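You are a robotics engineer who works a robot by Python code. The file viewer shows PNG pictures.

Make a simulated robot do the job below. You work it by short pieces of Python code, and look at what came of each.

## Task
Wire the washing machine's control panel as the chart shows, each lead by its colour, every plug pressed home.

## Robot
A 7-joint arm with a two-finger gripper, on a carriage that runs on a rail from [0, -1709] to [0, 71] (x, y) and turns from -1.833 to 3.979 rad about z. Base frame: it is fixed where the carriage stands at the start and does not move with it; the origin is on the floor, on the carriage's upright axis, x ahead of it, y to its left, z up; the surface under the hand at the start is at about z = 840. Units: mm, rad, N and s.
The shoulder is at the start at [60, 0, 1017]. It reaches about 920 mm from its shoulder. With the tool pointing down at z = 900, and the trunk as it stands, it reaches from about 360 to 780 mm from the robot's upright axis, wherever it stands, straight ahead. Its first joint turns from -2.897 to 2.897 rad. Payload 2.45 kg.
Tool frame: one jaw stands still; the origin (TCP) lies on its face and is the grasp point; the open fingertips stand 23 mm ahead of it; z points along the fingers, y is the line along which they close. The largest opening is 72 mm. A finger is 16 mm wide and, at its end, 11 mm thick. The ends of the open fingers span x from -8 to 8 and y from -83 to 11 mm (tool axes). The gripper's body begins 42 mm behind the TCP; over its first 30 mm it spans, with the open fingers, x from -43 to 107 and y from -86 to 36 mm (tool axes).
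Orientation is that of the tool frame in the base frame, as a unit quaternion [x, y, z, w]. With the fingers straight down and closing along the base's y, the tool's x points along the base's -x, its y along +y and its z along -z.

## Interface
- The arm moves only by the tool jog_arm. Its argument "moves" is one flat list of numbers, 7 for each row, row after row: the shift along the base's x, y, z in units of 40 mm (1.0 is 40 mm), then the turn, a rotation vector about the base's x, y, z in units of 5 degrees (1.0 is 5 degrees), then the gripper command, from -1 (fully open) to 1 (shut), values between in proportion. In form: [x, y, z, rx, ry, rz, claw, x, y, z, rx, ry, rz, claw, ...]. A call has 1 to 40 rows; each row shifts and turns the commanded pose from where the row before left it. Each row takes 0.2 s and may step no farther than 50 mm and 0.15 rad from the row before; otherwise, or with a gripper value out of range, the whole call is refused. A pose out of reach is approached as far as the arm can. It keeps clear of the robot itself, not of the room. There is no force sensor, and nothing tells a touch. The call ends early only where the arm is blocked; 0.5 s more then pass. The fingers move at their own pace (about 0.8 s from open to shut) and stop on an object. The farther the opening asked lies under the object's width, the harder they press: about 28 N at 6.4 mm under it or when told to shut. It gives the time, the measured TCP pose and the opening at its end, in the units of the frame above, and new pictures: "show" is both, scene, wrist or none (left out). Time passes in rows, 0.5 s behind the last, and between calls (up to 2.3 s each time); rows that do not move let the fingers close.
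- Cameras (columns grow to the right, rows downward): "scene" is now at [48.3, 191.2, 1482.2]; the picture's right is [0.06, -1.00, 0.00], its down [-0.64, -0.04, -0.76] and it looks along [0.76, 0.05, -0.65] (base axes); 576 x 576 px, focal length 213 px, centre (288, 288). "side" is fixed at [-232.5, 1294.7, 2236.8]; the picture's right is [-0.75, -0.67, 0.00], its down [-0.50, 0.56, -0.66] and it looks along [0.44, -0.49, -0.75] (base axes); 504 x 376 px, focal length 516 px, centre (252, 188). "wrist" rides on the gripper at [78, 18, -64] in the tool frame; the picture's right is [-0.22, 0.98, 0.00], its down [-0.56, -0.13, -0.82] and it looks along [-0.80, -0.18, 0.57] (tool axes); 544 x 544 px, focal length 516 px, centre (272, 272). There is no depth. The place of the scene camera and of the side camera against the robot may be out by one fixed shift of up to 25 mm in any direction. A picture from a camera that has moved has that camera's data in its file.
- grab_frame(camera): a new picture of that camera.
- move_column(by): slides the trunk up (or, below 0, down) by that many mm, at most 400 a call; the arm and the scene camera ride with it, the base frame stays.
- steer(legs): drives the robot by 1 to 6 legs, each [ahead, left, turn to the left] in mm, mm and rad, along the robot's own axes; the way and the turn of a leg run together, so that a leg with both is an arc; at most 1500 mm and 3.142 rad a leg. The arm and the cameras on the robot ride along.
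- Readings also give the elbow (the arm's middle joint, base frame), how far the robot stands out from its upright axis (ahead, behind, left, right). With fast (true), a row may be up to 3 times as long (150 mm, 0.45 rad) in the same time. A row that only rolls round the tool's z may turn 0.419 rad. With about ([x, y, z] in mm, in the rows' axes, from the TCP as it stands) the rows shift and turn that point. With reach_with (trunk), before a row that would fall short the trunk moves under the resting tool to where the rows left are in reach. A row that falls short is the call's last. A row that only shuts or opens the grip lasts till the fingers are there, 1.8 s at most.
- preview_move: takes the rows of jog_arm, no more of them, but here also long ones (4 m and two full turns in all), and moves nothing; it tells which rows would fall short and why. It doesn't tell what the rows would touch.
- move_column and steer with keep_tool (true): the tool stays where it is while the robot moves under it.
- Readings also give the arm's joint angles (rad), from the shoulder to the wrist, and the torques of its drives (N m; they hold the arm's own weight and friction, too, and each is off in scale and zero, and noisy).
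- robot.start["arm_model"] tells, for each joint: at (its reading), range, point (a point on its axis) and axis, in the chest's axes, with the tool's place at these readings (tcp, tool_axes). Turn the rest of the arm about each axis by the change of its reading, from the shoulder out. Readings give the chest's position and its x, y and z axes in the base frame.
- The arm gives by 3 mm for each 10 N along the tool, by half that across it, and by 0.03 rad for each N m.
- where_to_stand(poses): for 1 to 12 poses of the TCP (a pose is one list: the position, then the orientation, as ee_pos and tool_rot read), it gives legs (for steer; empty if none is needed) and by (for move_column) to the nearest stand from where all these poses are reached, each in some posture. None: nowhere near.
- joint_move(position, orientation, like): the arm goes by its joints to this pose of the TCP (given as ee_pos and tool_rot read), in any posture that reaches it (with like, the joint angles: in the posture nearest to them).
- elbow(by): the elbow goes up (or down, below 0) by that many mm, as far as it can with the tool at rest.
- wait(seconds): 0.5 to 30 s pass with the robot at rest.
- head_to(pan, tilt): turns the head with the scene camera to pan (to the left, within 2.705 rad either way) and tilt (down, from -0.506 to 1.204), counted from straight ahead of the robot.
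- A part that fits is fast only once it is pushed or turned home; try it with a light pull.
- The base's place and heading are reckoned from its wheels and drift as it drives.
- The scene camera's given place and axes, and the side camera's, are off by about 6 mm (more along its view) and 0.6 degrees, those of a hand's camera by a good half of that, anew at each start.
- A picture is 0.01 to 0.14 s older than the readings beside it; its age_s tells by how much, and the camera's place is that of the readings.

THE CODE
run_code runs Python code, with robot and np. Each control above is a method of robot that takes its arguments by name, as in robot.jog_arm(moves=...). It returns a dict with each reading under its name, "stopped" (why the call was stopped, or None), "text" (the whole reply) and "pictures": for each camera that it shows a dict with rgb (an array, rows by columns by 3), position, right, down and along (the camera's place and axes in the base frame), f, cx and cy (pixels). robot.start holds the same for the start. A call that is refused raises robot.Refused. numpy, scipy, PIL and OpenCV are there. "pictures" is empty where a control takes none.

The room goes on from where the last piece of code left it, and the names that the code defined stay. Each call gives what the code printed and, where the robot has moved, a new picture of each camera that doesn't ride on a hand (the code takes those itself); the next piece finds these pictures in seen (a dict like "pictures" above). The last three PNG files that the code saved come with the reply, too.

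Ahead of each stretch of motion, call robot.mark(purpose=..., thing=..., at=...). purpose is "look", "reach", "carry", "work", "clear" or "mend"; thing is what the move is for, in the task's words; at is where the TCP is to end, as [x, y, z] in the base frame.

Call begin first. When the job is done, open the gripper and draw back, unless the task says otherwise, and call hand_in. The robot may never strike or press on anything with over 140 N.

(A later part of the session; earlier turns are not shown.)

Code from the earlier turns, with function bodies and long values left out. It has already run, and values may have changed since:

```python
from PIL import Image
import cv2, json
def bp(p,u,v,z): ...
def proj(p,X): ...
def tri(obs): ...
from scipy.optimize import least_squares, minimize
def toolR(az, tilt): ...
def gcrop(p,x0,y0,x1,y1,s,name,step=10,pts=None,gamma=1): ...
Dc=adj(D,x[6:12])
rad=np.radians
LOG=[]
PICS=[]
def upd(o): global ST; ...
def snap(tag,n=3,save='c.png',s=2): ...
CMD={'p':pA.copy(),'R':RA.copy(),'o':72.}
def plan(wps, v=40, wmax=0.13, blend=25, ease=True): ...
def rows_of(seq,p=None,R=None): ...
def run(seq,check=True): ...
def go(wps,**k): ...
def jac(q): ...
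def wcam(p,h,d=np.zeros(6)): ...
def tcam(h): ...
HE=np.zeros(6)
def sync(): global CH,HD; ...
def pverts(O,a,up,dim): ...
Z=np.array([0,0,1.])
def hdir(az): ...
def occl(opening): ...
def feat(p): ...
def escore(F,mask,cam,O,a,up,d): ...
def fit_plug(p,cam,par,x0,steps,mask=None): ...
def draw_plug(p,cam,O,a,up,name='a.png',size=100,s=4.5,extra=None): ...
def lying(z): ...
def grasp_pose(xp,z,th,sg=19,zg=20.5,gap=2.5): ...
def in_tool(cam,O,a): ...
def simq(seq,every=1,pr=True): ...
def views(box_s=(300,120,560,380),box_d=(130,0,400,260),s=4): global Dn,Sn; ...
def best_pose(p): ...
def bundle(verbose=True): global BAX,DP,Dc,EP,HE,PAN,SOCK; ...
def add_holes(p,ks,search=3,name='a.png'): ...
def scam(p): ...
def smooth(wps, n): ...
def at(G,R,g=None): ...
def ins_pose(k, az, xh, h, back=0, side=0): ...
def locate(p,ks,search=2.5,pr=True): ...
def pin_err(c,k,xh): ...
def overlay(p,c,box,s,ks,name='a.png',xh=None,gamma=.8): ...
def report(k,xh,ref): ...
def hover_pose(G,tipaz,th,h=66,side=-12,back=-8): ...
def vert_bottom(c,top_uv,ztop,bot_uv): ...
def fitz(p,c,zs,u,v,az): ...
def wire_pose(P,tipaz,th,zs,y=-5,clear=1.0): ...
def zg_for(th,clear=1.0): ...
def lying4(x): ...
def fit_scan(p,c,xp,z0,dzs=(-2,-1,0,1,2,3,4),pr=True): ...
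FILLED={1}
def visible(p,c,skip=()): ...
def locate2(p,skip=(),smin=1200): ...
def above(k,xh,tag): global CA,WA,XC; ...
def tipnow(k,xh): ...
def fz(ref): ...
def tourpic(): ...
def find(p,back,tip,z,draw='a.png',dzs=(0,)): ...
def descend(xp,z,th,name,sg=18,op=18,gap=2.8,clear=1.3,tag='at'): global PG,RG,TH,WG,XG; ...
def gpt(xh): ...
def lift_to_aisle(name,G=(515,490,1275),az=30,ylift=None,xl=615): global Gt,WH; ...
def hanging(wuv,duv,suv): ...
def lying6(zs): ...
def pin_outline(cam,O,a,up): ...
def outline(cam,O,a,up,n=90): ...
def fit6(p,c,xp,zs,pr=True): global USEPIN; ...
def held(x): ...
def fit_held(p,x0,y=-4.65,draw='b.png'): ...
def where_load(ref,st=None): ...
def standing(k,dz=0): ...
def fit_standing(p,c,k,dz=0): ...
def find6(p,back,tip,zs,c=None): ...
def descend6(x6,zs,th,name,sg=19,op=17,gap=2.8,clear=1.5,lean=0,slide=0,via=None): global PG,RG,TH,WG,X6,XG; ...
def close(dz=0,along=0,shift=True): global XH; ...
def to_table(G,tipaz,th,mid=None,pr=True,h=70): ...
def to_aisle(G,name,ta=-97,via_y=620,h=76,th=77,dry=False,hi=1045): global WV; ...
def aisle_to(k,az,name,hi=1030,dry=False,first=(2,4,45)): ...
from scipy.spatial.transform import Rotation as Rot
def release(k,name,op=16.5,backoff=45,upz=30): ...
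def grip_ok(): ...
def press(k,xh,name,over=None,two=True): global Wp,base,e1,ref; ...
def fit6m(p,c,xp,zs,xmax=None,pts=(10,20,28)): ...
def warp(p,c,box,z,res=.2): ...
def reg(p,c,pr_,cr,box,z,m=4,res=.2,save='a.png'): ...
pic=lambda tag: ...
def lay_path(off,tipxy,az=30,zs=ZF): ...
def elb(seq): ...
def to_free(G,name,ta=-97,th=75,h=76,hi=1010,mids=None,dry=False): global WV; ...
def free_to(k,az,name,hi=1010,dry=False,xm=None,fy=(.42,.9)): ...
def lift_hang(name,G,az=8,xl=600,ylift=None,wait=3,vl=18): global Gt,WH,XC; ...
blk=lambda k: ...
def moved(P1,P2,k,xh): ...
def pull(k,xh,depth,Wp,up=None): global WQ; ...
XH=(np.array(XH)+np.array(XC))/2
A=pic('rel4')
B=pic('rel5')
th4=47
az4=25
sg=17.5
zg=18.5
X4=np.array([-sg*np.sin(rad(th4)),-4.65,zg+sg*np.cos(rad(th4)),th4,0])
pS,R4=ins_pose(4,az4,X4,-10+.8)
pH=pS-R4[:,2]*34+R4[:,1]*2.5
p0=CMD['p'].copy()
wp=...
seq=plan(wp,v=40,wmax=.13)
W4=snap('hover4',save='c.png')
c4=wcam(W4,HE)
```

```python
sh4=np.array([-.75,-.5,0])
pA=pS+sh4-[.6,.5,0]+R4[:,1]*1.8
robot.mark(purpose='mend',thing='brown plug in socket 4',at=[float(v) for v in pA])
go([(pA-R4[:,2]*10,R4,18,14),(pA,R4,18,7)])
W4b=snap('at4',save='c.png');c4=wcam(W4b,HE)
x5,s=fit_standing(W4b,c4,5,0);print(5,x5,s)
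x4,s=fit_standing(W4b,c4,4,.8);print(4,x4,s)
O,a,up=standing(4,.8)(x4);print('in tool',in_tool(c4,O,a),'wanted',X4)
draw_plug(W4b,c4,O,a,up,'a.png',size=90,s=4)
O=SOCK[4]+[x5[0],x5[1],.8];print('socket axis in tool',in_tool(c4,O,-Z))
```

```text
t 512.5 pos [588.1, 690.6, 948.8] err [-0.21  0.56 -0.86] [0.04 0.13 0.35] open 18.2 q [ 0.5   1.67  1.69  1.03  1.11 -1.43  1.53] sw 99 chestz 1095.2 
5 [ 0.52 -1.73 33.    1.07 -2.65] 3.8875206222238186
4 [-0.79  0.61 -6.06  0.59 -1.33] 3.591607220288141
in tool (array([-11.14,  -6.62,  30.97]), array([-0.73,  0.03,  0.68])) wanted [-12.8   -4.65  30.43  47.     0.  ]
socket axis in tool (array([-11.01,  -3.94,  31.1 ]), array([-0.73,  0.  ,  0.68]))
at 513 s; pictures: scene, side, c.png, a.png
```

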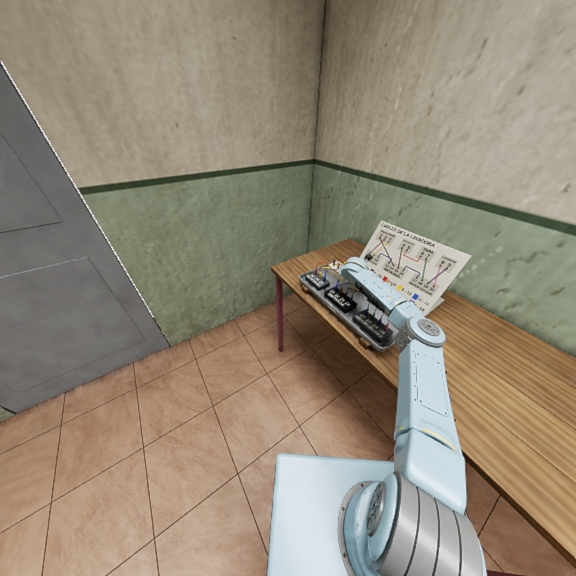

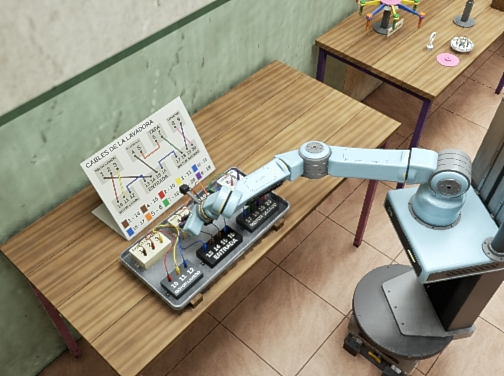

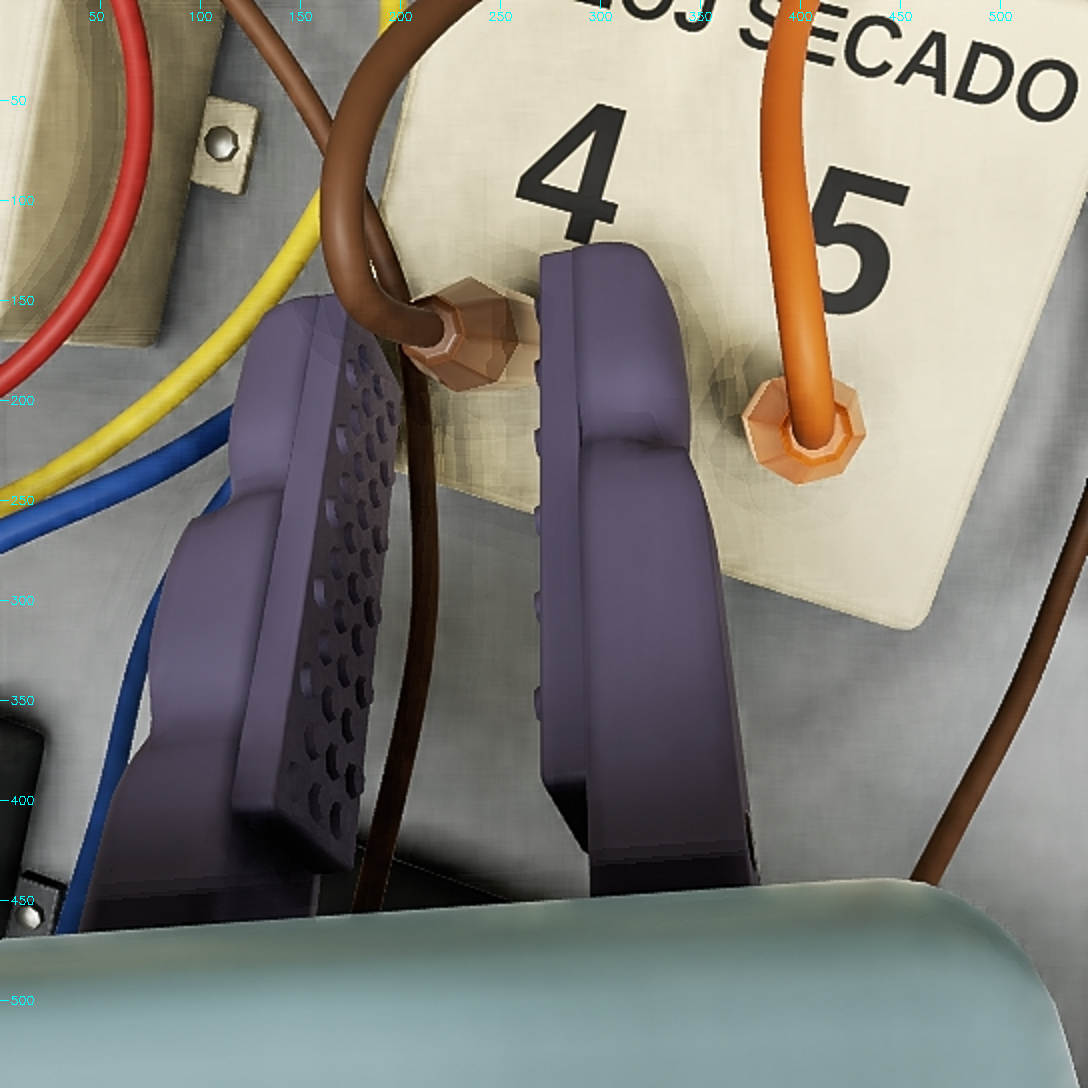

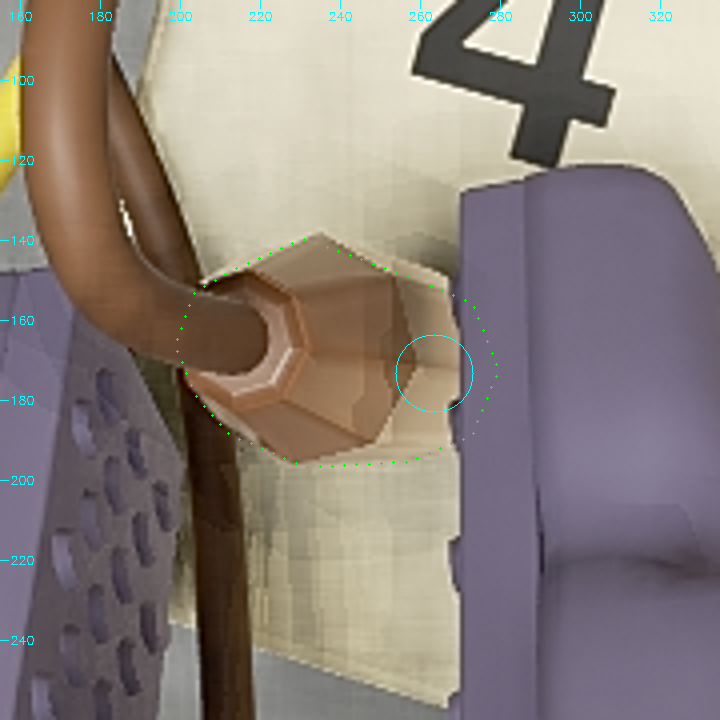

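```python
F0=set(FILLED);FILLED.difference_update({5,6,7});P=pic('rel4');cr=locate2(P);FILLED.update(F0)
for uv in [(255,50),(315,50),(315,120),(255,120)]: print(bp(c4,*uv,918.75))
s=reg(W4b,c4,P,cr,(611,630,693,712),918.75,m=2.5,res=.1,save='a.png')
c4r=wcam(W4b,HE,np.array([-s[0],-s[1],0,0,0,0]))
print('socket axis in tool',in_tool(c4r,SOCK[4]+[0,0,.8],-Z))
s_=reg(W4,wcam(W4,HE),P,cr,(611,628,693,712),918.75,m=2.5,res=.1,save=None)
```

```text
hole 5 [-0.41  0.18] 9675 
[624.97 711.68 918.75]
[628.38 698.21 918.75]
[613.67 693.64 918.75]
[609.93 707.3  918.75]
shift of the world as seen [ 0.1 -0.6] score 0.93
socket axis in tool (array([-10.95,  -5.15,  31.17]), array([-0.73,  0.  ,  0.68]))
shift of the world as seen [-0.6 -0.5] score 0.8
at 513 s; pictures: a.png
```

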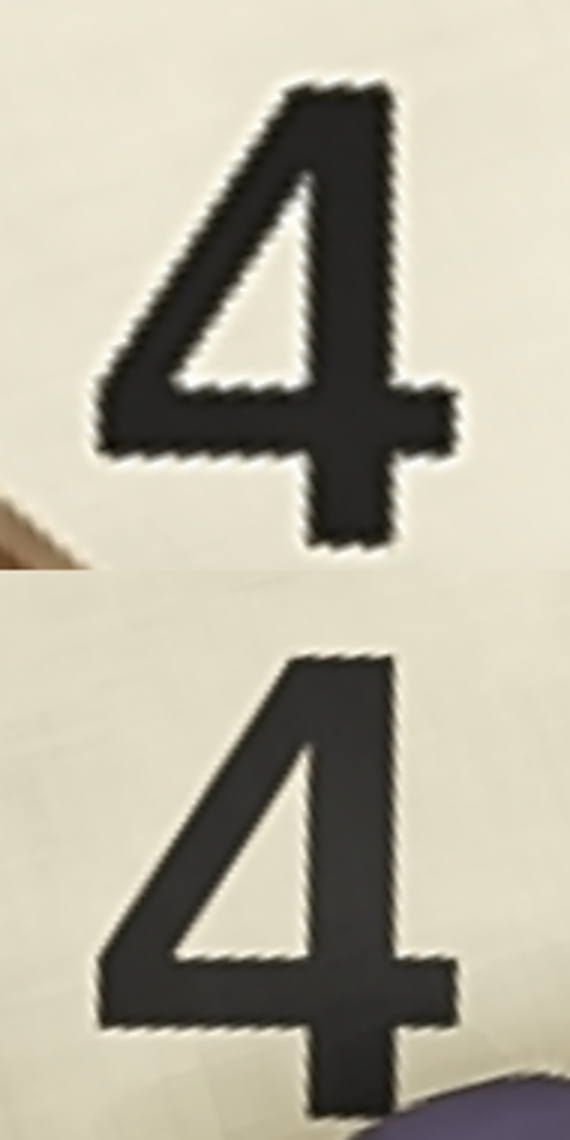

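```python
pc=CMD['p']+hdir(rad(az4))*1.8+[0,0,.8]-R4[:,1]*.3
robot.mark(purpose='mend',thing='brown plug in socket 4',at=[float(v) for v in pc-[0,0,1]])
run([(pc,R4,18),(pc,R4,0),(pc,R4,0)],check=False);ref=ST;print(ST['opening'])
Wh=snap('held4',n=2,save=None);LOGSAG=ST['ee_pos'][2]-CMD['p'][2];z_held=ST['ee_pos'][2]
go([(pc-[0,0,10],None,0,4)],ease=False);print('Fz',fz(ref),'dz',ST['ee_pos'][2]-z_held)
Wp=snap('pressed4b',n=2,save=None)
Image.fromarray(np.hstack([gcrop(p,150,40,450,300,2.5,None,step=50) for p in (Wh,Wp)])).save('b.png')
```

```text
t 513.4 pos [589.4, 693.5, 948.3] err [-0.42  2.43 -2.16] [0.09 0.15 0.5 ] open 9.2 q [ 0.5   1.67  1.69  1.02  1.11 -1.42  1.52] sw 99 chestz 1095.2 
9.2
t 514.2 pos [589.1, 691.2, 947.6] err [-0.72  0.13  7.14] [ 0.58 -0.38  0.53] open 9.2 q [ 0.5   1.69  1.72  1.02  1.08 -1.42  1.52] sw 100 chestz 1096.5 
Fz -15.71556118654561 dz -0.6999999999999318
at 514 s; pictures: scene, side, b.png
```

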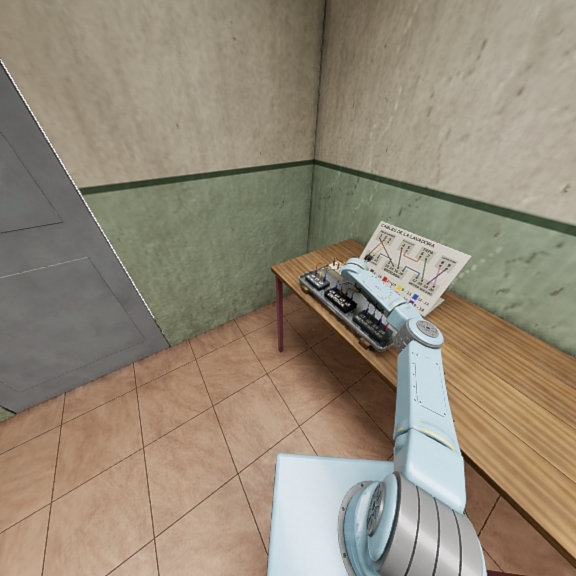

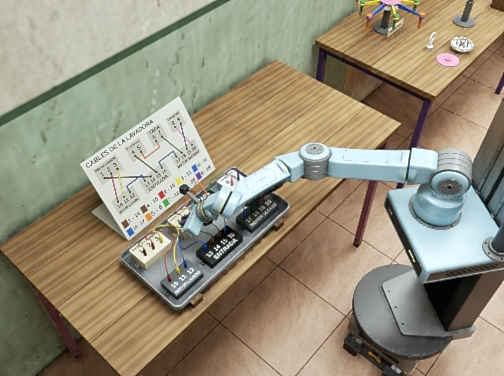

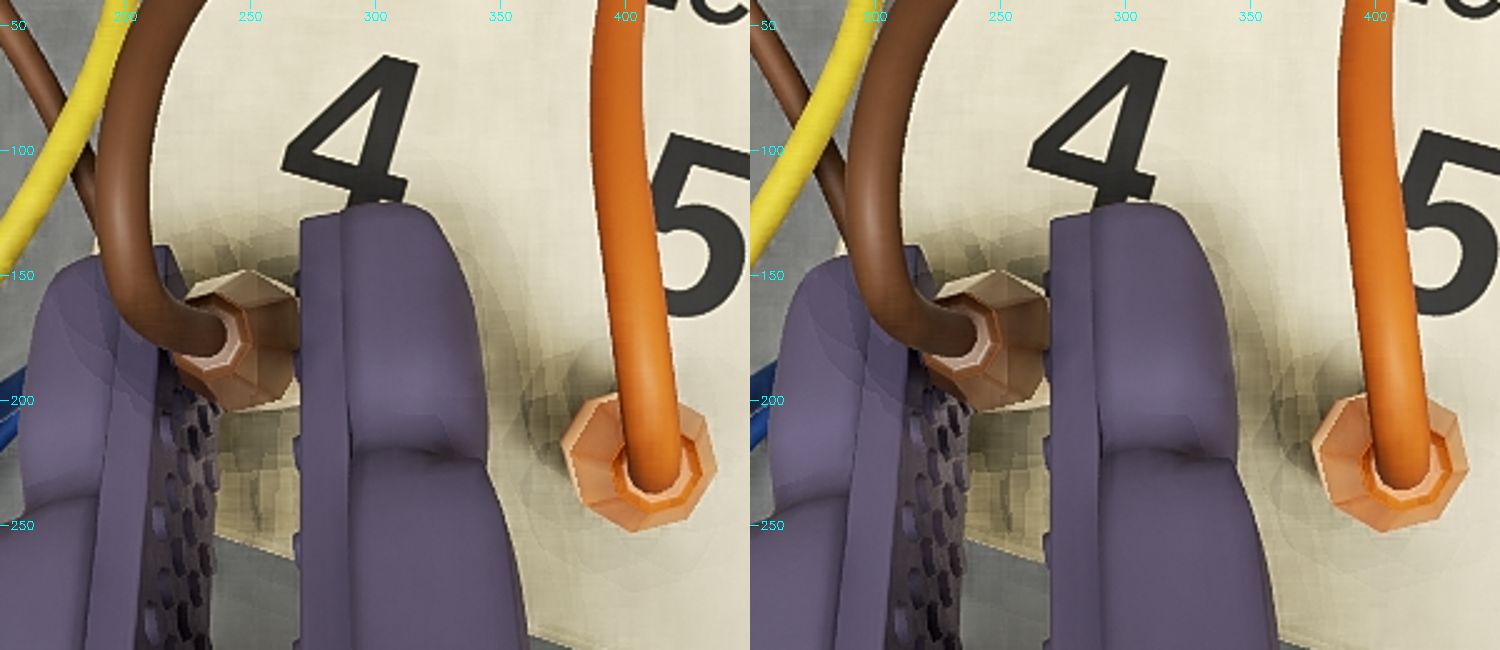

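```python
print('so far',moved(Wh,Wp,4,X4))
go([(pc-[0,0,15],None,0,4)],ease=False);print('Fz',fz(ref),'dz',ST['ee_pos'][2]-z_held)
Wp2=snap('pressed4c',n=2,save=None);print('total',moved(Wh,Wp2,4,X4))
Image.fromarray(np.hstack([gcrop(p,150,40,450,300,2.5,None,step=50) for p in (Wh,Wp2)])).save('b.png')
```

```text
so far (array([-0.11, -0.2 , -1.24]), array([ 1.17, -0.05,  0.24]))
t 514.9 pos [588.9, 691.1, 947.5] err [-0.92  0.03 12.04] [ 0.78 -0.6   0.47] open 9.2 q [ 0.5   1.69  1.71  1.02  1.07 -1.41  1.52] sw 100 chestz 1095.9 
Fz -25.123167940126688 dz -0.7999999999999545
total (array([-0.13, -0.22, -1.22]), array([ 1.47, -0.41,  0.28]))
at 515 s; pictures: scene, side, b.png
```

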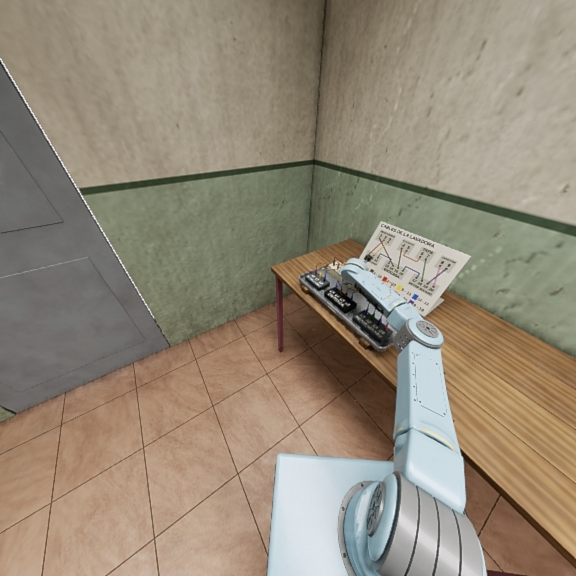

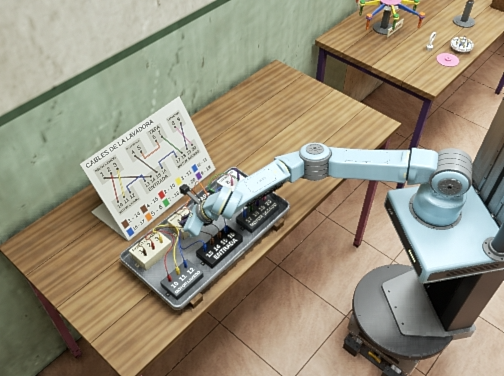

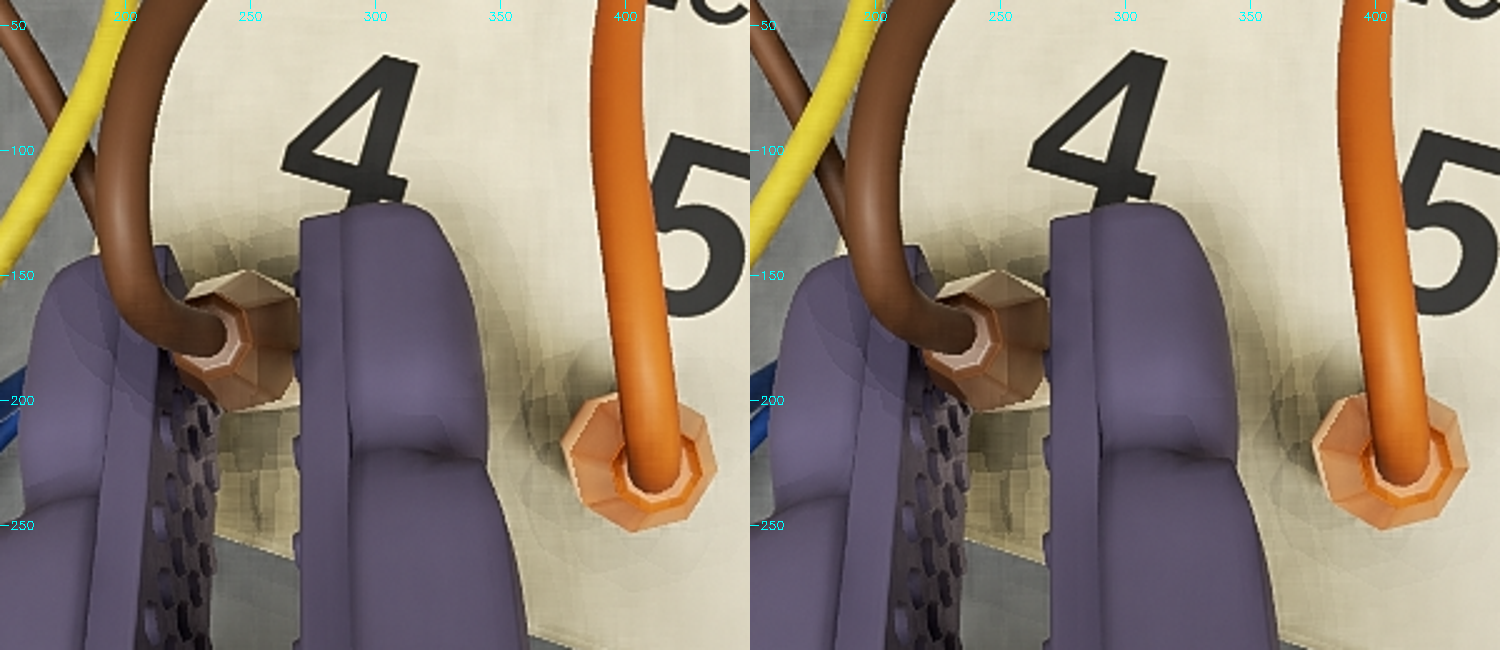

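```python
robot.mark(purpose='work',thing='brown plug in socket 4',at=[float(v) for v in ST['ee_pos']])
pp=CMD['p'].copy();pp[2]=ST['ee_pos'][2]+3.3
go([(pp,None,0,7)],ease=False);print('Fz vs ref',fz(ref))
WQ=snap('pulled4b',n=2,save=None);print(moved(Wp2,WQ,4,X4))
```

```text
t 516.4 pos [588.9, 692.1, 948.1] err [-0.92  1.03 -2.7 ] [-0.12  0.62  0.45] open 9.2 q [ 0.49  1.68  1.72  1.01  1.11 -1.43  1.51] sw 100 chestz 1096.8 
Fz vs ref 9.232210414684106
(array([ 0.29,  0.32, -0.4 ]), array([-1.98,  0.31, -0.32]))
at 516 s; pictures: scene, side
```

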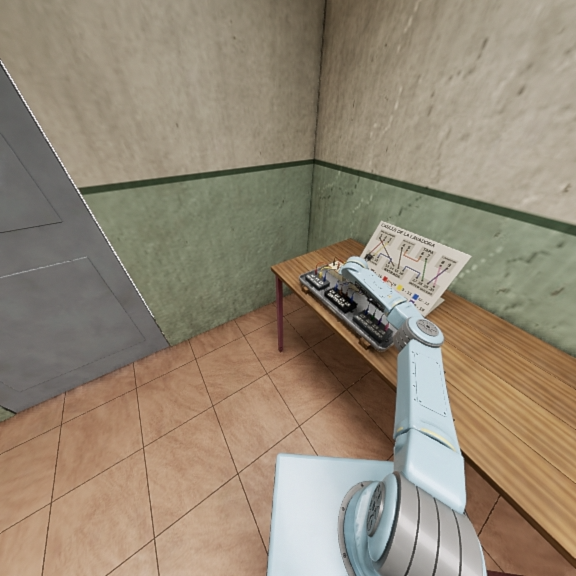

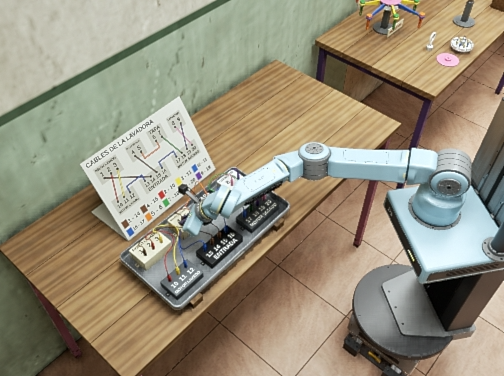

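```python
Image.fromarray(np.hstack([gcrop(p,0,0,544,440,1.5,None,step=50) for p in (Wp2,WQ)])).save('b.png')
def g8(p): return np.clip(np.asarray(p['rgb'],float).mean(2),0,255).astype(np.uint8)
def rel(P1,P2,pr=True):
    c1=wcam(P1,HE);I1,I2=g8(P1),g8(P2)
    regs=[((255,45,325,120),918.75),((415,85,465,175),918.75),((425,5,540,70),918.75),((300,0,375,25),918.75),((395,215,432,250),944),((90,45,135,110),877),((0,355,55,430),900),((440,290,475,330),918.75)]
    X=[];U=[]
    for (x0,y0,x1,y1),z in regs:
        m=np.zeros_like(I1);m[y0:y1,x0:x1]=255
        pts=cv2.goodFeaturesToTrack(I1,12,.1,5,mask=m)
        if pts is None: continue
        p2,st,_=cv2.calcOpticalFlowPyrLK(I1,I2,pts,None,winSize=(13,13),maxLevel=2)
        for a_,b_,s_ in zip(pts[:,0],p2[:,0],st[:,0]):
            if s_: X.append(bp(c1,a_[0]+.5,a_[1]+.5,z));U.append(b_+.5)
    X=np.array(X);U=np.array(U);tip=SOCK[4]
    def cam(d):
        Rr=Rot.from_rotvec(d[3:]).as_matrix();o=dict(c1);o.update(position=tip+Rr@(c1['position']-tip)+d[:3],right=Rr@c1['right'],down=Rr@c1['down'],along=Rr@c1['along']);return o
    r=least_squares(lambda d:(proj(cam(d),X)-U).ravel()/.2,np.zeros(6),x_scale=[.3,.3,.3,.003,.003,.003],loss='cauchy')
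    print(len(X),r.x[:3].round(2),np.degrees(r.x[3:]).round(2),'med res',np.median(np.abs(r.fun)).round(2),'by readings',np.degrees(Rot.from_matrix(P2['R']@P1['R'].T).as_rotvec()).round(2))
rel(Wh,Wp);rel(Wh,Wp2);rel(Wp2,WQ);rel(Wh,WQ)
```

```text
73 [-0.02 -0.08 -1.82] [ 0.49 -0.46  0.07] med res 0.49 by readings [ 0.49 -0.52  0.03]
73 [-0.01 -0.05 -1.8 ] [ 0.66 -0.69  0.03] med res 0.5 by readings [ 0.69 -0.74 -0.03]
72 [0.12 0.07 0.85] [-0.91  1.19  0.01] med res 0.34 by readings [-0.91  1.21 -0.02]
73 [ 0.1   0.02 -0.97] [-0.3   0.55  0.02] med res 0.59 by readings [-0.22  0.48 -0.05]
at 516 s; pictures: b.png
```

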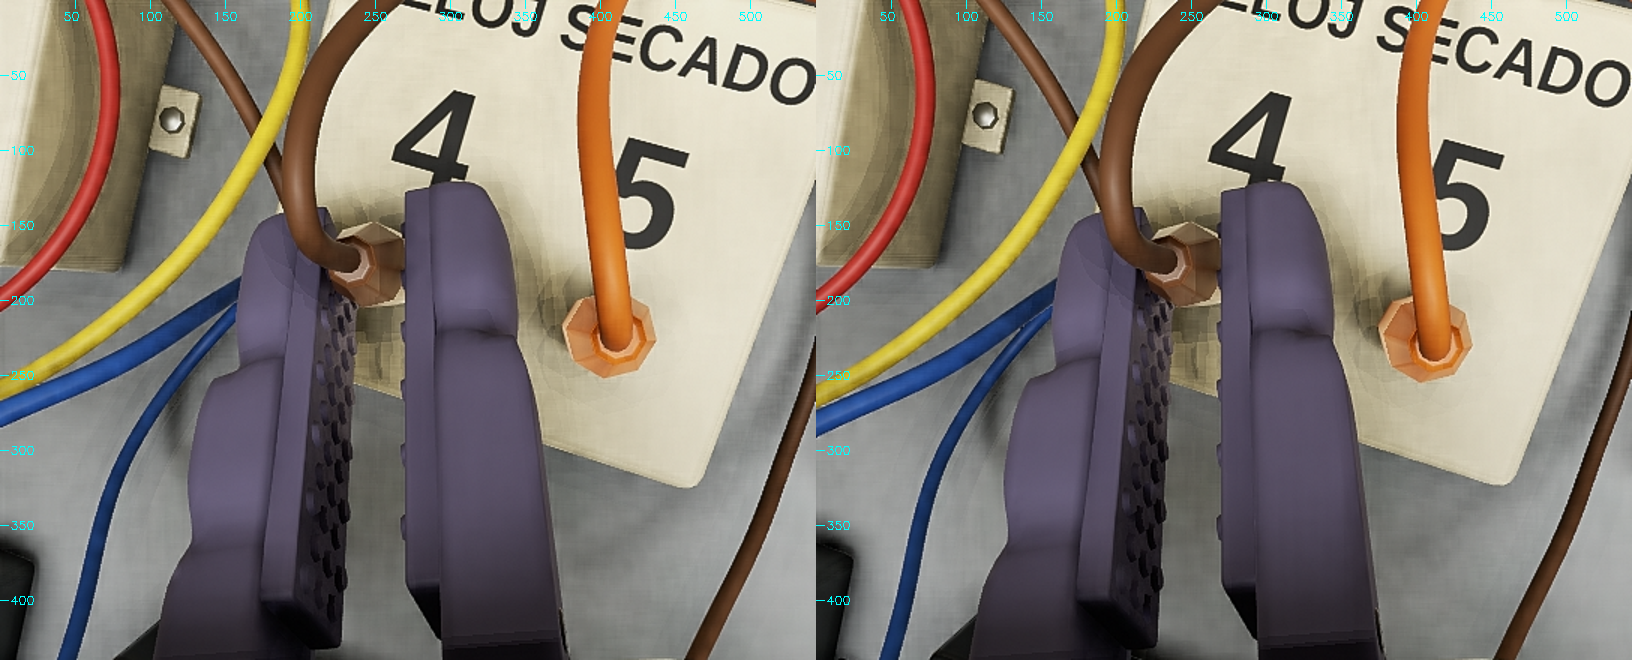

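```python
print(LOG[-1].keys(),len(LOG))
import re
tt=np.array([l['t'] for l in LOG])
def logof(P): return [l for l in LOG if abs(l['t']-P['st']['t'])<1e-6][-1]
for i,P in enumerate(PICS):
    if re.match(r'(above|pressed|pulled|held4|at4)',P['tag']):
        try:
            l=logof(P);c=l.get('cmd');print(i,P['tag'],P['st']['t'],'z',P['tcp'][2],'meas-cmd',(P['tcp']-c['p']).round(1) if c else None)
        except Exception as e: print(i,P['tag'],e)
```

```text
dict_keys(['stopped', 't', 'ee_pos', 'tool_rot', 'opening', 'joint angles', 'joint torques', 'elbow', "joints allow a turn about the tool's z of", 'trunk travel left (down, up)', 'robot x, y, heading', 'stands out', 'chest position', 'chest axes', 'head pan, tilt', 'cmd']) 233
14 above1 51.3 z 955.3 meas-cmd [ 0.  -0.2 -0.8]
26 above14 71.5 z 942.6 meas-cmd [-0.2 -0.3  0.5]
27 pressed14 73.3 z 923.7 meas-cmd [0.2 0.4 8.3]
28 pulled14 73.9 z 924.1 meas-cmd [ 0.5  0.6 -1.6]
29 pulled14 74.3 z 924.1 meas-cmd [-0.2  0.8 -3.6]
37 above2 101.5 z 958.3 meas-cmd [ 0.2  1.6 -1.1]
38 pressed2 104.7 z 940.9 meas-cmd [-0.5  0.6  9. ]
39 pulled2 105.5 z 941.4 meas-cmd [-0.1  1.  -5.3]
44 above10 122.7 z 941.2 meas-cmd [-1.4 -1.  -0.3]
45 pressed10 124.9 z 925.1 meas-cmd [-0.7 -0.1 12.2]
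46 pressed10b 126.8 z 924.6 meas-cmd [-1.4  0.5 11. ]
47 pulled10 127.7 z 925.2 meas-cmd [-0.9  0.9 -3.6]
54 above3 166.3 z 959.8 meas-cmd [ 1.4  0.3 -1.6]
55 pressed3 170.5 z 943.9 meas-cmd [-0.   0.3  9.6]
56 pulled3 172.3 z 944.4 meas-cmd [ 0.5  0.7 -5.2]
60 above11 184.2 z 946.1 meas-cmd [ 0.3  1.2 -0.7]
61 pressed11 185.6 z 928.5 meas-cmd [-0.2  1.4  8.4]
62 pulled11 186.4 z 928.6 meas-cmd [ 0.1  1.4 -5.2]
69 above4 214.3 z 961.1 meas-cmd [ 0.5 -0.3 -0.8]
70 pressed4 218.1 z 944.2 meas-cmd [-0.9  1.4  8.2]
71 pulled4 218.8 z 944.7 meas-cmd [-0.4  1.9 -4.9]
76 above15 230.5 z 944.0 meas-cmd [-0.6  0.7 -1.6]
77 pressed15 231.8 z 927.1 meas-cmd [-0.9  0.   5.8]
78 pressed15 232.2 z 926.9 meas-cmd [-1.  -0.1  7.6]
79 pulled15 233.3 z 930.2 meas-cmd [-1.3  0.8 -3.1]
80 pressed15 234.1 z 927.2 meas-cmd [-2.  -0.2  8.4]
81 pulled15 234.8 z 928.5 meas-cmd [-1.5  0.  -2.6]
88 above13 262.4 z 944.4 meas-cmd [ 0.1  1.7 -0.1]
89 pressed13 268.6 z 927.5 meas-cmd [-1.4  1.3 10.2]
90 pulled13 269.7 z 927.3 meas-cmd [-1.2  1.  -4.5]
97 above12 284.1 z 943.4 meas-cmd [-1.1  1.6 -1.5]
98 pressed12 286.1 z 927.0 meas-cmd [-0.8  1.5  8.4]
99 pulled12 286.8 z 927.5 meas-cmd [-1.3  1.  -4.4]
106 above5 314.9 z 961.5 meas-cmd [-1.   1.2 -0.6]
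107 pressed5 319.7 z 944.1 meas-cmd [-1.7  1.2  8.4]
108 pulled5 320.4 z 944.5 meas-cmd [-1.2  1.6 -4.2]
113 above6 331.5 z 949.5 meas-cmd [-1.2  0.9 -0.8]
114 pressed6 332.9 z 933.1 meas-cmd [-2.2  1.7  9.2]
115 pulled6 333.6 z 933.7 meas-cmd [-1.1  0.9 -3.6]
121 above8 356.0 z 961.8 meas-cmd [-1.2  2.2 -0.6]
122 pressed8 359.5 z 944.3 meas-cmd [-0.5  0.6  7.2]
123 pulled8 360.2 z 944.7 meas-cmd [-0.   0.9 -3.3]
128 above20 371.8 z 945.6 meas-cmd [ 0.6  0.7 -1.8]
129 pressed20 373.2 z 930.4 meas-cmd [-0.5 -0.1  6.9]
130 pulled20 373.8 z 930.5 meas-cmd [-1.   0.5 -3.3]
131 pulled20 374.2 z 930.8 meas-cmd [-0.7  0.5 -4.3]
137 above7 395.9 z 948.8 meas-cmd [-0.9 -1.1 -2.2]
138 pressed7 401.7 z 933.0 meas-cmd [-0.4 -1.3  6.5]
139 pulled7 402.3 z 932.6 meas-cmd [ 0.6  0.8 -4.4]
140 pulled7 402.8 z 932.8 meas-cmd [ 0.7  1.  -5.5]
145 above18 414.9 z 942.3 meas-cmd [ 0.1  0.7 -3.5]
146 pressed18 416.5 z 928.3 meas-cmd [-1.2  2.1  5.5]
147 pulled18 417.4 z 929.9 meas-cmd [-0.5  0.4 -4.2]
148 pressed18 418.1 z 928.4 meas-cmd [-0.3 -0.6  6.1]
149 pulled18 418.8 z 929.5 meas-cmd [-1.3  0.9 -3.2]
155 above9 439.9 z 958.8 meas-cmd [-0.   0.5 -3.1]
156 pressed9 442.0 z 944.4 meas-cmd [-0.1  0.1  7.6]
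157 pulled9 442.8 z 943.9 meas-cmd [-0.4  0.3 -5.3]
162 above19 454.3 z 944.1 meas-cmd [-0.1  1.2 -1. ]
163 pressed19 456.1 z 926.2 meas-cmd [-0.6  0.5  6.8]
164 pulled19 456.6 z 926.7 meas-cmd [-0.1  0.7 -3. ]
175 above17 485.8 z 945.4 meas-cmd [-1.1  0.3  0.6]
176 pressed17 491.8 z 927.3 meas-cmd [-1.4  0.   8.1]
177 pulled17 492.7 z 927.8 meas-cmd [-0.9  0.3 -2.6]
182 above16 504.4 z 947.4 meas-cmd [0.4 1.3 0.1]
183 pressed16 506.8 z 928.5 meas-cmd [-1.8  0.6  7.7]
184 pulled16 507.6 z 929.4 meas-cmd [-1.6  0.9 -2.4]
187 at4 512.5 z 948.8 meas-cmd [-0.2  0.6 -0.9]
188 held4 513.4 z 948.3 meas-cmd [-0.4  2.4 -2.2]
189 pressed4b 514.2 z 947.6 meas-cmd [-0.7  0.1  7.1]
190 pressed4c 514.9 z 947.5 meas-cmd [-0.9  0.  12. ]
191 pulled4b 516.4 z 948.1 meas-cmd [-0.9  1.  -2.7]
at 516 s; pictures: none, as the robot has not moved
```

```python
def fz2(st,ref):
    q=np.array(st['joint angles']);J=jac(q)[2];d=np.array(st['joint torques'])-np.array(ref['joint torques']);return float(J@d/(J@J))
last=None;ab=None
for i,P in enumerate(PICS):
    m=re.match(r'(above|pressed|pulled|at4|held4)(\d*)',P['tag'])
    if not m: continue
    if m.group(1) in('above','at4'): ab=P;continue
    k=4 if m.group(1)=='held4' else int(m.group(2));F=fz2(P['st'],ab['st']);off_=(P['tcp']-logof(P)['cmd']['p'])[2]-(ab['tcp']-logof(ab)['cmd']['p'])[2]
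    if m.group(1)!='pulled': last=P;print(P['tag'],'F',round(F,1),'off',round(off_,1));continue
    mv=moved(last,P,k,XH) if i<187 else None
    print('      ',P['tag'],'F',round(F,1),'off',round(off_,1),'moved',mv,'rot read',np.degrees(Rot.from_matrix(P['R']@last['R'].T).as_rotvec()).round(2))
```

```text
pressed14 F -20.8 off 7.7
       pulled14 F 0.1 off -2.1 moved (array([0.01, 0.03, 0.03]), array([-0.56,  0.67, -0.07])) rot read [-0.6   0.78 -0.03]
       pulled14 F 5.2 off -4.1 moved (array([0.05, 0.05, 0.07]), array([-0.82,  1.13, -0.07])) rot read [-0.81  1.32 -0.1 ]
pressed2 F -19.9 off 10.1
       pulled2 F 6.5 off -4.2 moved (array([ 0.11,  0.07, -0.23]), array([-0.75,  0.44, -0.09])) rot read [-0.92  0.9   0.  ]
pressed10 F -22.0 off 12.5
pressed10b F -15.0 off 11.3
       pulled10 F 10.1 off -3.3 moved (array([0.07, 0.02, 0.15]), array([-0.73,  0.94, -0.  ])) rot read [-0.8   0.9  -0.01]
pressed3 F -19.9 off 11.2
       pulled3 F 8.0 off -3.6 moved (array([ 0.02,  0.12, -0.05]), array([-0.9 ,  0.7 , -0.14])) rot read [-0.82  1.06  0.33]
pressed11 F -18.2 off 9.1
       pulled11 F 5.2 off -4.5 moved (array([ 0.08, -0.07,  0.08]), array([-0.73,  1.17,  0.11])) rot read [-0.79  1.25  0.08]
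pressed4 F -20.4 off 8.9
       pulled4 F 7.9 off -4.1 moved (array([0.06, 0.12, 0.91]), array([-0.94,  1.1 ,  0.01])) rot read [-0.91  0.96 -0.09]
pressed15 F -15.4 off 7.4
pressed15 F -19.8 off 9.2
       pulled15 F 10.7 off -1.5 moved (array([0.17, 0.13, 2.02]), array([-1. ,  1.4,  0.1])) rot read [-1.07  1.44  0.2 ]
pressed15 F -16.6 off 10.0
       pulled15 F 9.5 off -1.0 moved (array([0.09, 0.01, 0.03]), array([-0.73,  1.07,  0.07])) rot read [-0.88  1.23  0.01]
pressed13 F -24.2 off 10.3
       pulled13 F 4.9 off -4.4 moved (array([-0.  ,  0.09,  0.04]), array([-0.69,  1.21,  0.03])) rot read [-0.82  1.11 -0.13]
pressed12 F -20.6 off 9.9
       pulled12 F 6.4 off -2.8 moved (array([ 0.  , -0.1 ,  0.29]), array([-0.82,  0.97,  0.01])) rot read [-0.88  1.14 -0.15]
pressed5 F -18.8 off 9.0
       pulled5 F 6.6 off -3.6 moved (array([ 0.23,  0.19, -0.36]), array([-0.69,  0.72, -0.04])) rot read [-0.84  0.98  0.22]
pressed6 F -24.6 off 10.1
       pulled6 F 4.3 off -2.8 moved (array([ 0.01, -0.02,  0.15]), array([-0.84,  1.27, -0.02])) rot read [-0.78  1.31 -0.03]
pressed8 F -21.0 off 7.8
       pulled8 F 3.6 off -2.7 moved (array([0.07, 0.02, 0.01]), array([-0.58,  0.9 , -0.  ])) rot read [-0.46  0.92  0.31]
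pressed20 F -23.6 off 8.7
       pulled20 F 1.1 off -1.5 moved (array([-0.02,  0.14, -0.03]), array([-0.73,  0.9 , -0.08])) rot read [-0.85  1.02 -0.26]
       pulled20 F 7.4 off -2.5 moved (array([0.07, 0.06, 0.02]), array([-1.05,  1.31, -0.09])) rot read [-1.21  1.34 -0.3 ]
pressed7 F -23.3 off 8.7
       pulled7 F 2.0 off -2.2 moved (array([ 0.22,  0.22, -0.4 ]), array([-0.51,  0.72, -0.11])) rot read [-0.78  1.03  0.21]
       pulled7 F 7.9 off -3.3 moved (array([ 0.33,  0.33, -0.57]), array([-0.67,  0.97, -0.18])) rot read [-0.99  1.21 -0.19]
pressed18 F -22.5 off 9.0
       pulled18 F 6.9 off -0.7 moved (array([0.1 , 0.08, 0.38]), array([-1.11,  1.74, -0.06])) rot read [-1.06  1.68  0.09]
pressed18 F -20.2 off 9.6
       pulled18 F 5.1 off 0.3 moved (array([0.05, 0.03, 0.1 ]), array([-0.73,  1.24, -0.03])) rot read [-0.84  1.31 -0.1 ]
pressed9 F -22.2 off 10.6
       pulled9 F 7.7 off -2.2 moved (array([0.31, 0.79, 0.02]), array([-1.52,  1.06, -0.98])) rot read [-1.04  0.92  0.09]
pressed19 F -22.0 off 7.8
       pulled19 F 2.5 off -2.0 moved (array([ 0.06, -0.01,  0.07]), array([-0.59,  1.02, -0.  ])) rot read [-0.55  1.06 -0.11]
pressed17 F -21.2 off 7.5
       pulled17 F 2.5 off -3.2 moved (array([-0.05,  0.07,  0.26]), array([-0.56,  0.98,  0.06])) rot read [-0.73  0.8   0.03]
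pressed16 F -19.6 off 7.6
       pulled16 F 5.6 off -2.5 moved (array([ 0.05, -0.04,  0.2 ]), array([-0.79,  1.04, -0.15])) rot read [-0.76  1.09  0.09]
held4 F 0.7 off -1.3
pressed4b F -15.0 off 8.0
pressed4c F -24.4 off 12.9
       pulled4b F 9.9 off -1.8 moved None rot read [-0.91  1.21 -0.02]
at 516 s; pictures: none, as the robot has not moved
```

```python
at4=pic('at4')['st']
zs=947.5
robot.mark(purpose='mend',thing='brown plug in socket 4',at=[float(CMD['p'][0]),float(CMD['p'][1]),zs+15])
go([([CMD['p'][0],CMD['p'][1],zs+8],None,0,4)],ease=False);Wm=snap('mid4',n=1,save=None);print('F',fz(at4));rel(Wp2,Wm)
go([([CMD['p'][0],CMD['p'][1],zs+15],None,0,7)],ease=False);Wc=snap('clear4',n=2,save='c.png');print('F',fz(at4))
```

```text
t 517.4 pos [589.4, 693.4, 957.1] err [-0.42  2.33  1.6 ] [0.35 0.1  0.23] open 9.2 q [ 0.5   1.67  1.72  1.02  1.11 -1.44  1.52] sw 100 chestz 1097.0 
F -0.7202324939461568
72 [ 0.04 -0.28  9.62] [-0.53  0.75 -0.12] med res 1.31 by readings [-0.43  0.69 -0.24]
t 518.6 pos [589.1, 692.6, 960.7] err [-0.72  1.53 -1.8 ] [0.14 0.16 0.4 ] open 9.2 q [ 0.49  1.66  1.72  1.02  1.12 -1.44  1.51] sw 100 chestz 1096.9 
F 0.9795403609063692
at 519 s; pictures: scene, side, c.png
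```

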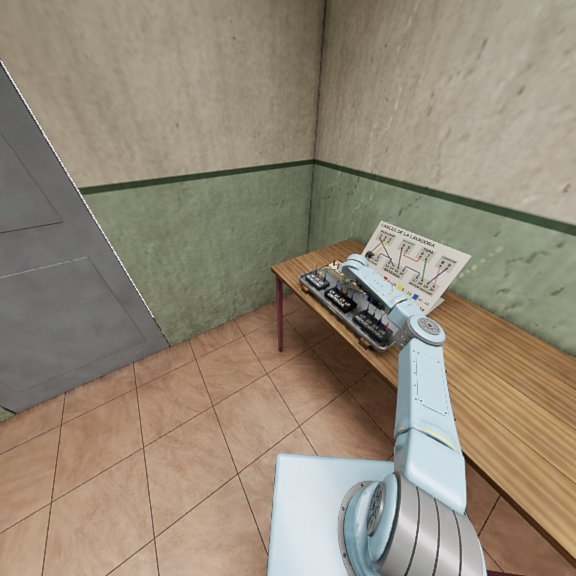

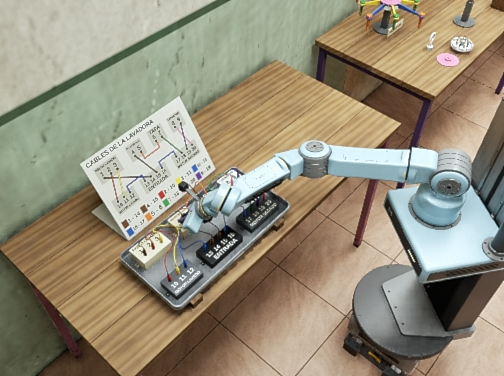

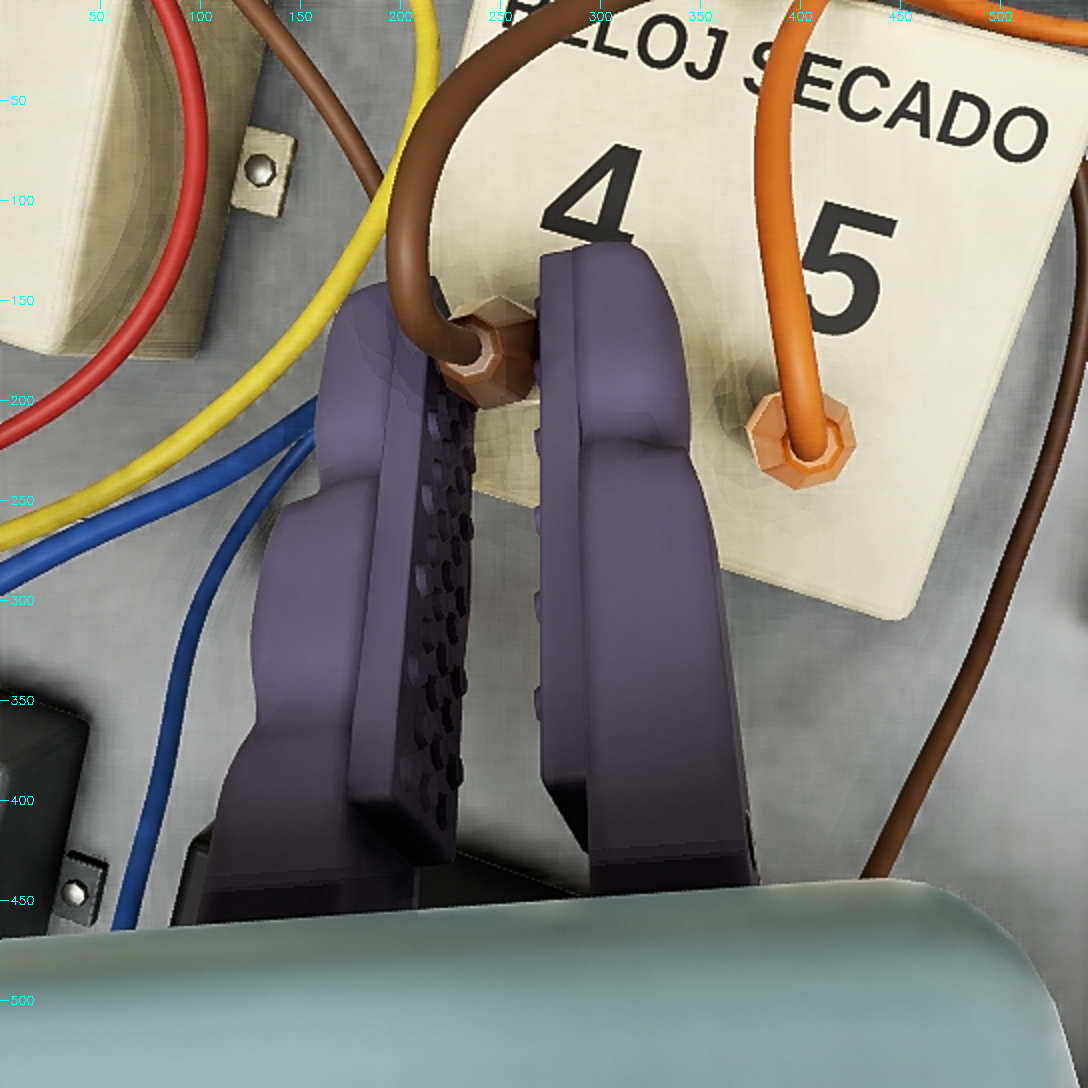

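```python
rel(Wp2,Wc);rel(Wm,Wc)
cc=wcam(Wc,HE);s=reg(Wc,cc,P_:=pic('rel4'),cr,(617,630,693,712),918.75,m=2.5,res=.1,save=None)
cp_=wcam(Wp2,HE);s0=reg(Wp2,cp_,P_,cr,(617,630,693,712),918.75,m=2.5,res=.1,save=None)
cp_=wcam(Wp2,HE,np.array([-s0[0],-s0[1],0,0,0,0]));cc=wcam(Wc,HE,np.array([-s[0],-s[1],0,0,0,0]))
Ot,at_=in_tool(cp_,SOCK[4],-Z);print('seated foot in tool',Ot,at_)
X4=np.array([Ot[0],Ot[1],Ot[2],np.degrees(np.arctan2(-at_[0],at_[2])),0]);print(X4,pin_err(cc,4,X4))
```

```text
72 [-0.24 -0.11 13.34] [-0.61  0.77 -0.07] med res 1.51 by readings [-0.65  0.75 -0.07]
70 [-0.29  0.13  3.61] [-0.06 -0.07  0.07] med res 0.59 by readings [-0.21  0.06  0.17]
shift of the world as seen [0. 0.] score 0.96
shift of the world as seen [ 0.4 -1.2] score 0.94
seated foot in tool [-12.33  -4.64  29.43] [-0.74  0.01  0.67]
[-12.33  -4.64  29.43  47.91   0.  ] (array([-0.39,  0.03,  2.75]), array([-0.95, -0.28]))
at 519 s; pictures: none, as the robot has not moved
```

```python
b4=CMD['p']+[.3,-.2,0];ref=ST
robot.mark(purpose='work',thing='brown plug into socket 4',at=[float(b4[0]),float(b4[1]),zs])
go([([b4[0],b4[1],zs+3],None,0,5)],ease=False);print('dz',ST['ee_pos'][2]-zs,'F',fz(at4))
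assert ST['ee_pos'][2]-zs<8
go([([b4[0],b4[1],zs-11],None,0,4)],ease=False);print('dz',ST['ee_pos'][2]-zs,'F',fz(at4))
Wp3=snap('pressed4d',n=2,save=None);rel(Wp2,Wp3)
assert abs(ST['ee_pos'][2]-zs)<1.2
go([([b4[0],b4[1],zs+1.0],None,0,6)],ease=False);print('dz',ST['ee_pos'][2]-zs,'F',fz(at4))
WQ=snap('pulled4d',n=2,save=None);rel(Wp3,WQ)
Image.fromarray(np.hstack([gcrop(p,150,40,450,300,2,None,step=50) for p in (Wp2,Wp3,WQ)])).save('b.png')
```

```text
t 519.7 pos [589.8, 690.8, 952.4] err [-0.32 -0.07  1.9 ] [ 0.3  -0.07  0.45] open 9.2 q [ 0.5   1.67  1.71  1.02  1.1  -1.42  1.52] sw 99 chestz 1096.9 
dz 4.899999999999977 F -7.6376090319690615
t 520.6 pos [588.0, 691.9, 947.9] err [-2.12  1.03 11.4 ] [ 0.92 -0.72  0.53] open 9.2 q [ 0.5   1.68  1.69  1.02  1.08 -1.41  1.53] sw 99 chestz 1097.8 
dz 0.39999999999997726 F -23.877300296750096
72 [-0.   -0.11  0.02] [ 0.01  0.08 -0.01] med res 0.41 by readings [ 0.14 -0.12  0.06]
t 521.3 pos [588.4, 692.2, 948.2] err [-1.72  1.33 -0.3 ] [ 0.19 -0.09  0.4 ] open 9.2 q [ 0.5   1.67  1.69  1.02  1.11 -1.42  1.52] sw 99 chestz 1094.9 
dz 0.7000000000000455 F -0.07141792103504675
79 [ 0.03  0.03 -0.06] [-0.61  0.53 -0.07] med res 0.65 by readings [-0.73  0.62 -0.13]
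at 521 s; pictures: scene, side, b.png
```

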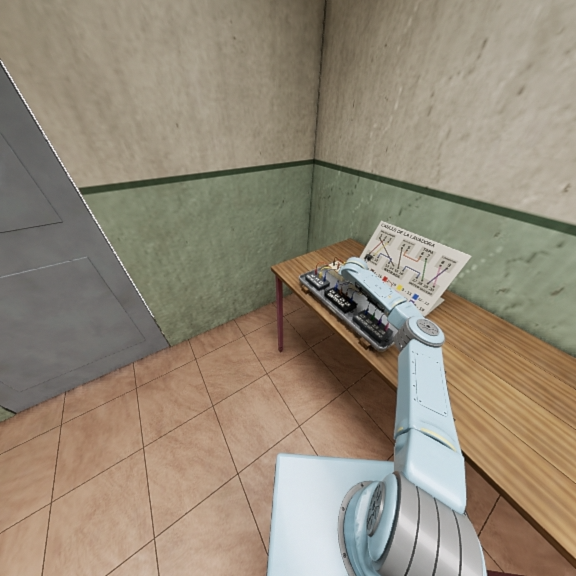

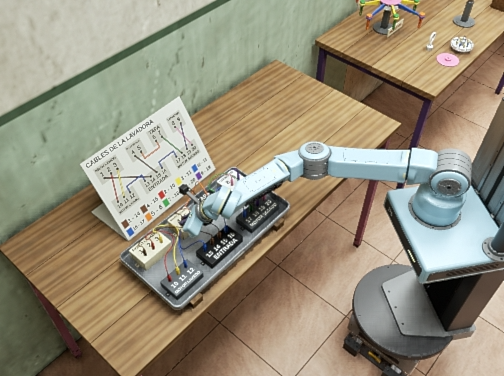

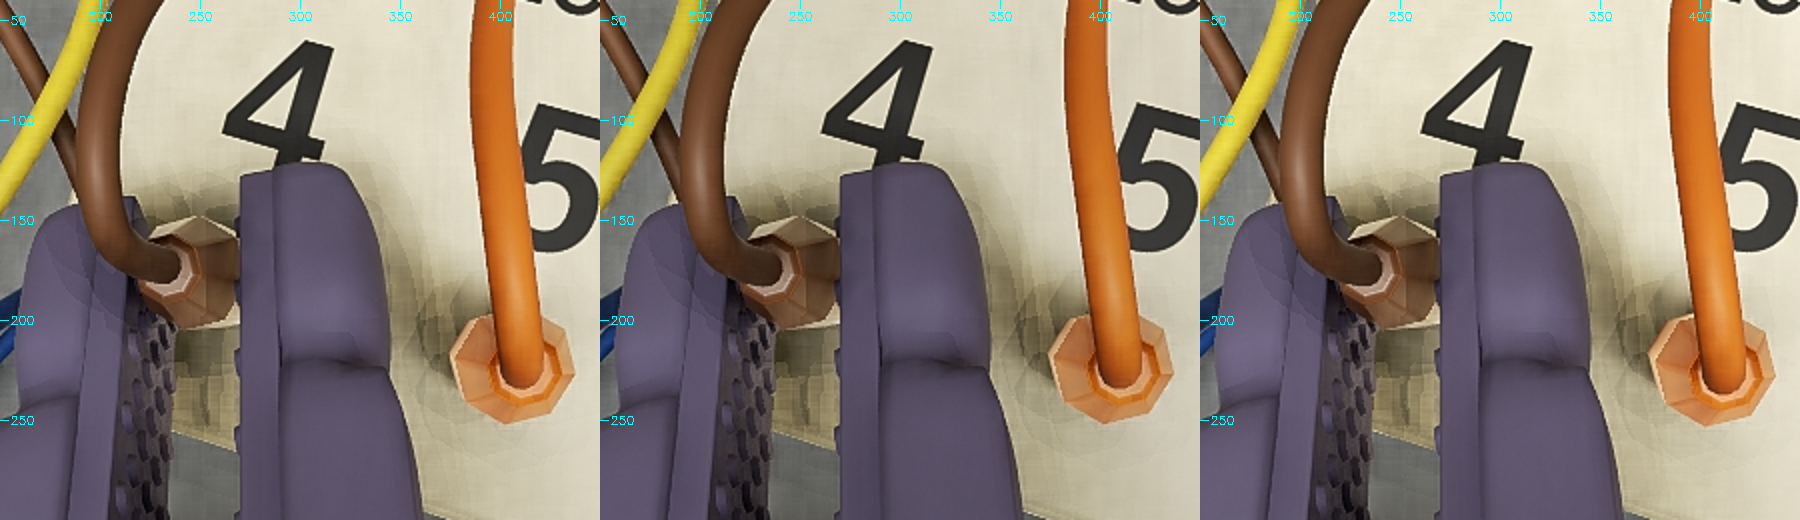

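```python
go([([b4[0],b4[1],zs+2.3],None,0,6)],ease=False);print('dz',ST['ee_pos'][2]-zs,'F',fz(at4))
WQ=snap('pulled4e',n=2,save=None);rel(Wp3,WQ)
```

```text
t 521.6 pos [588.5, 692.3, 948.2] err [-1.62  1.43 -1.6 ] [0.06 0.03 0.34] open 9.2 q [ 0.5   1.67  1.69  1.02  1.11 -1.42  1.52] sw 99 chestz 1095.1 
dz 0.7000000000000455 F 2.8291718968624195
79 [ 0.04  0.05 -0.06] [-0.68  0.66 -0.09] med res 0.79 by readings [-0.86  0.75 -0.19]
at 522 s; pictures: scene, side
```

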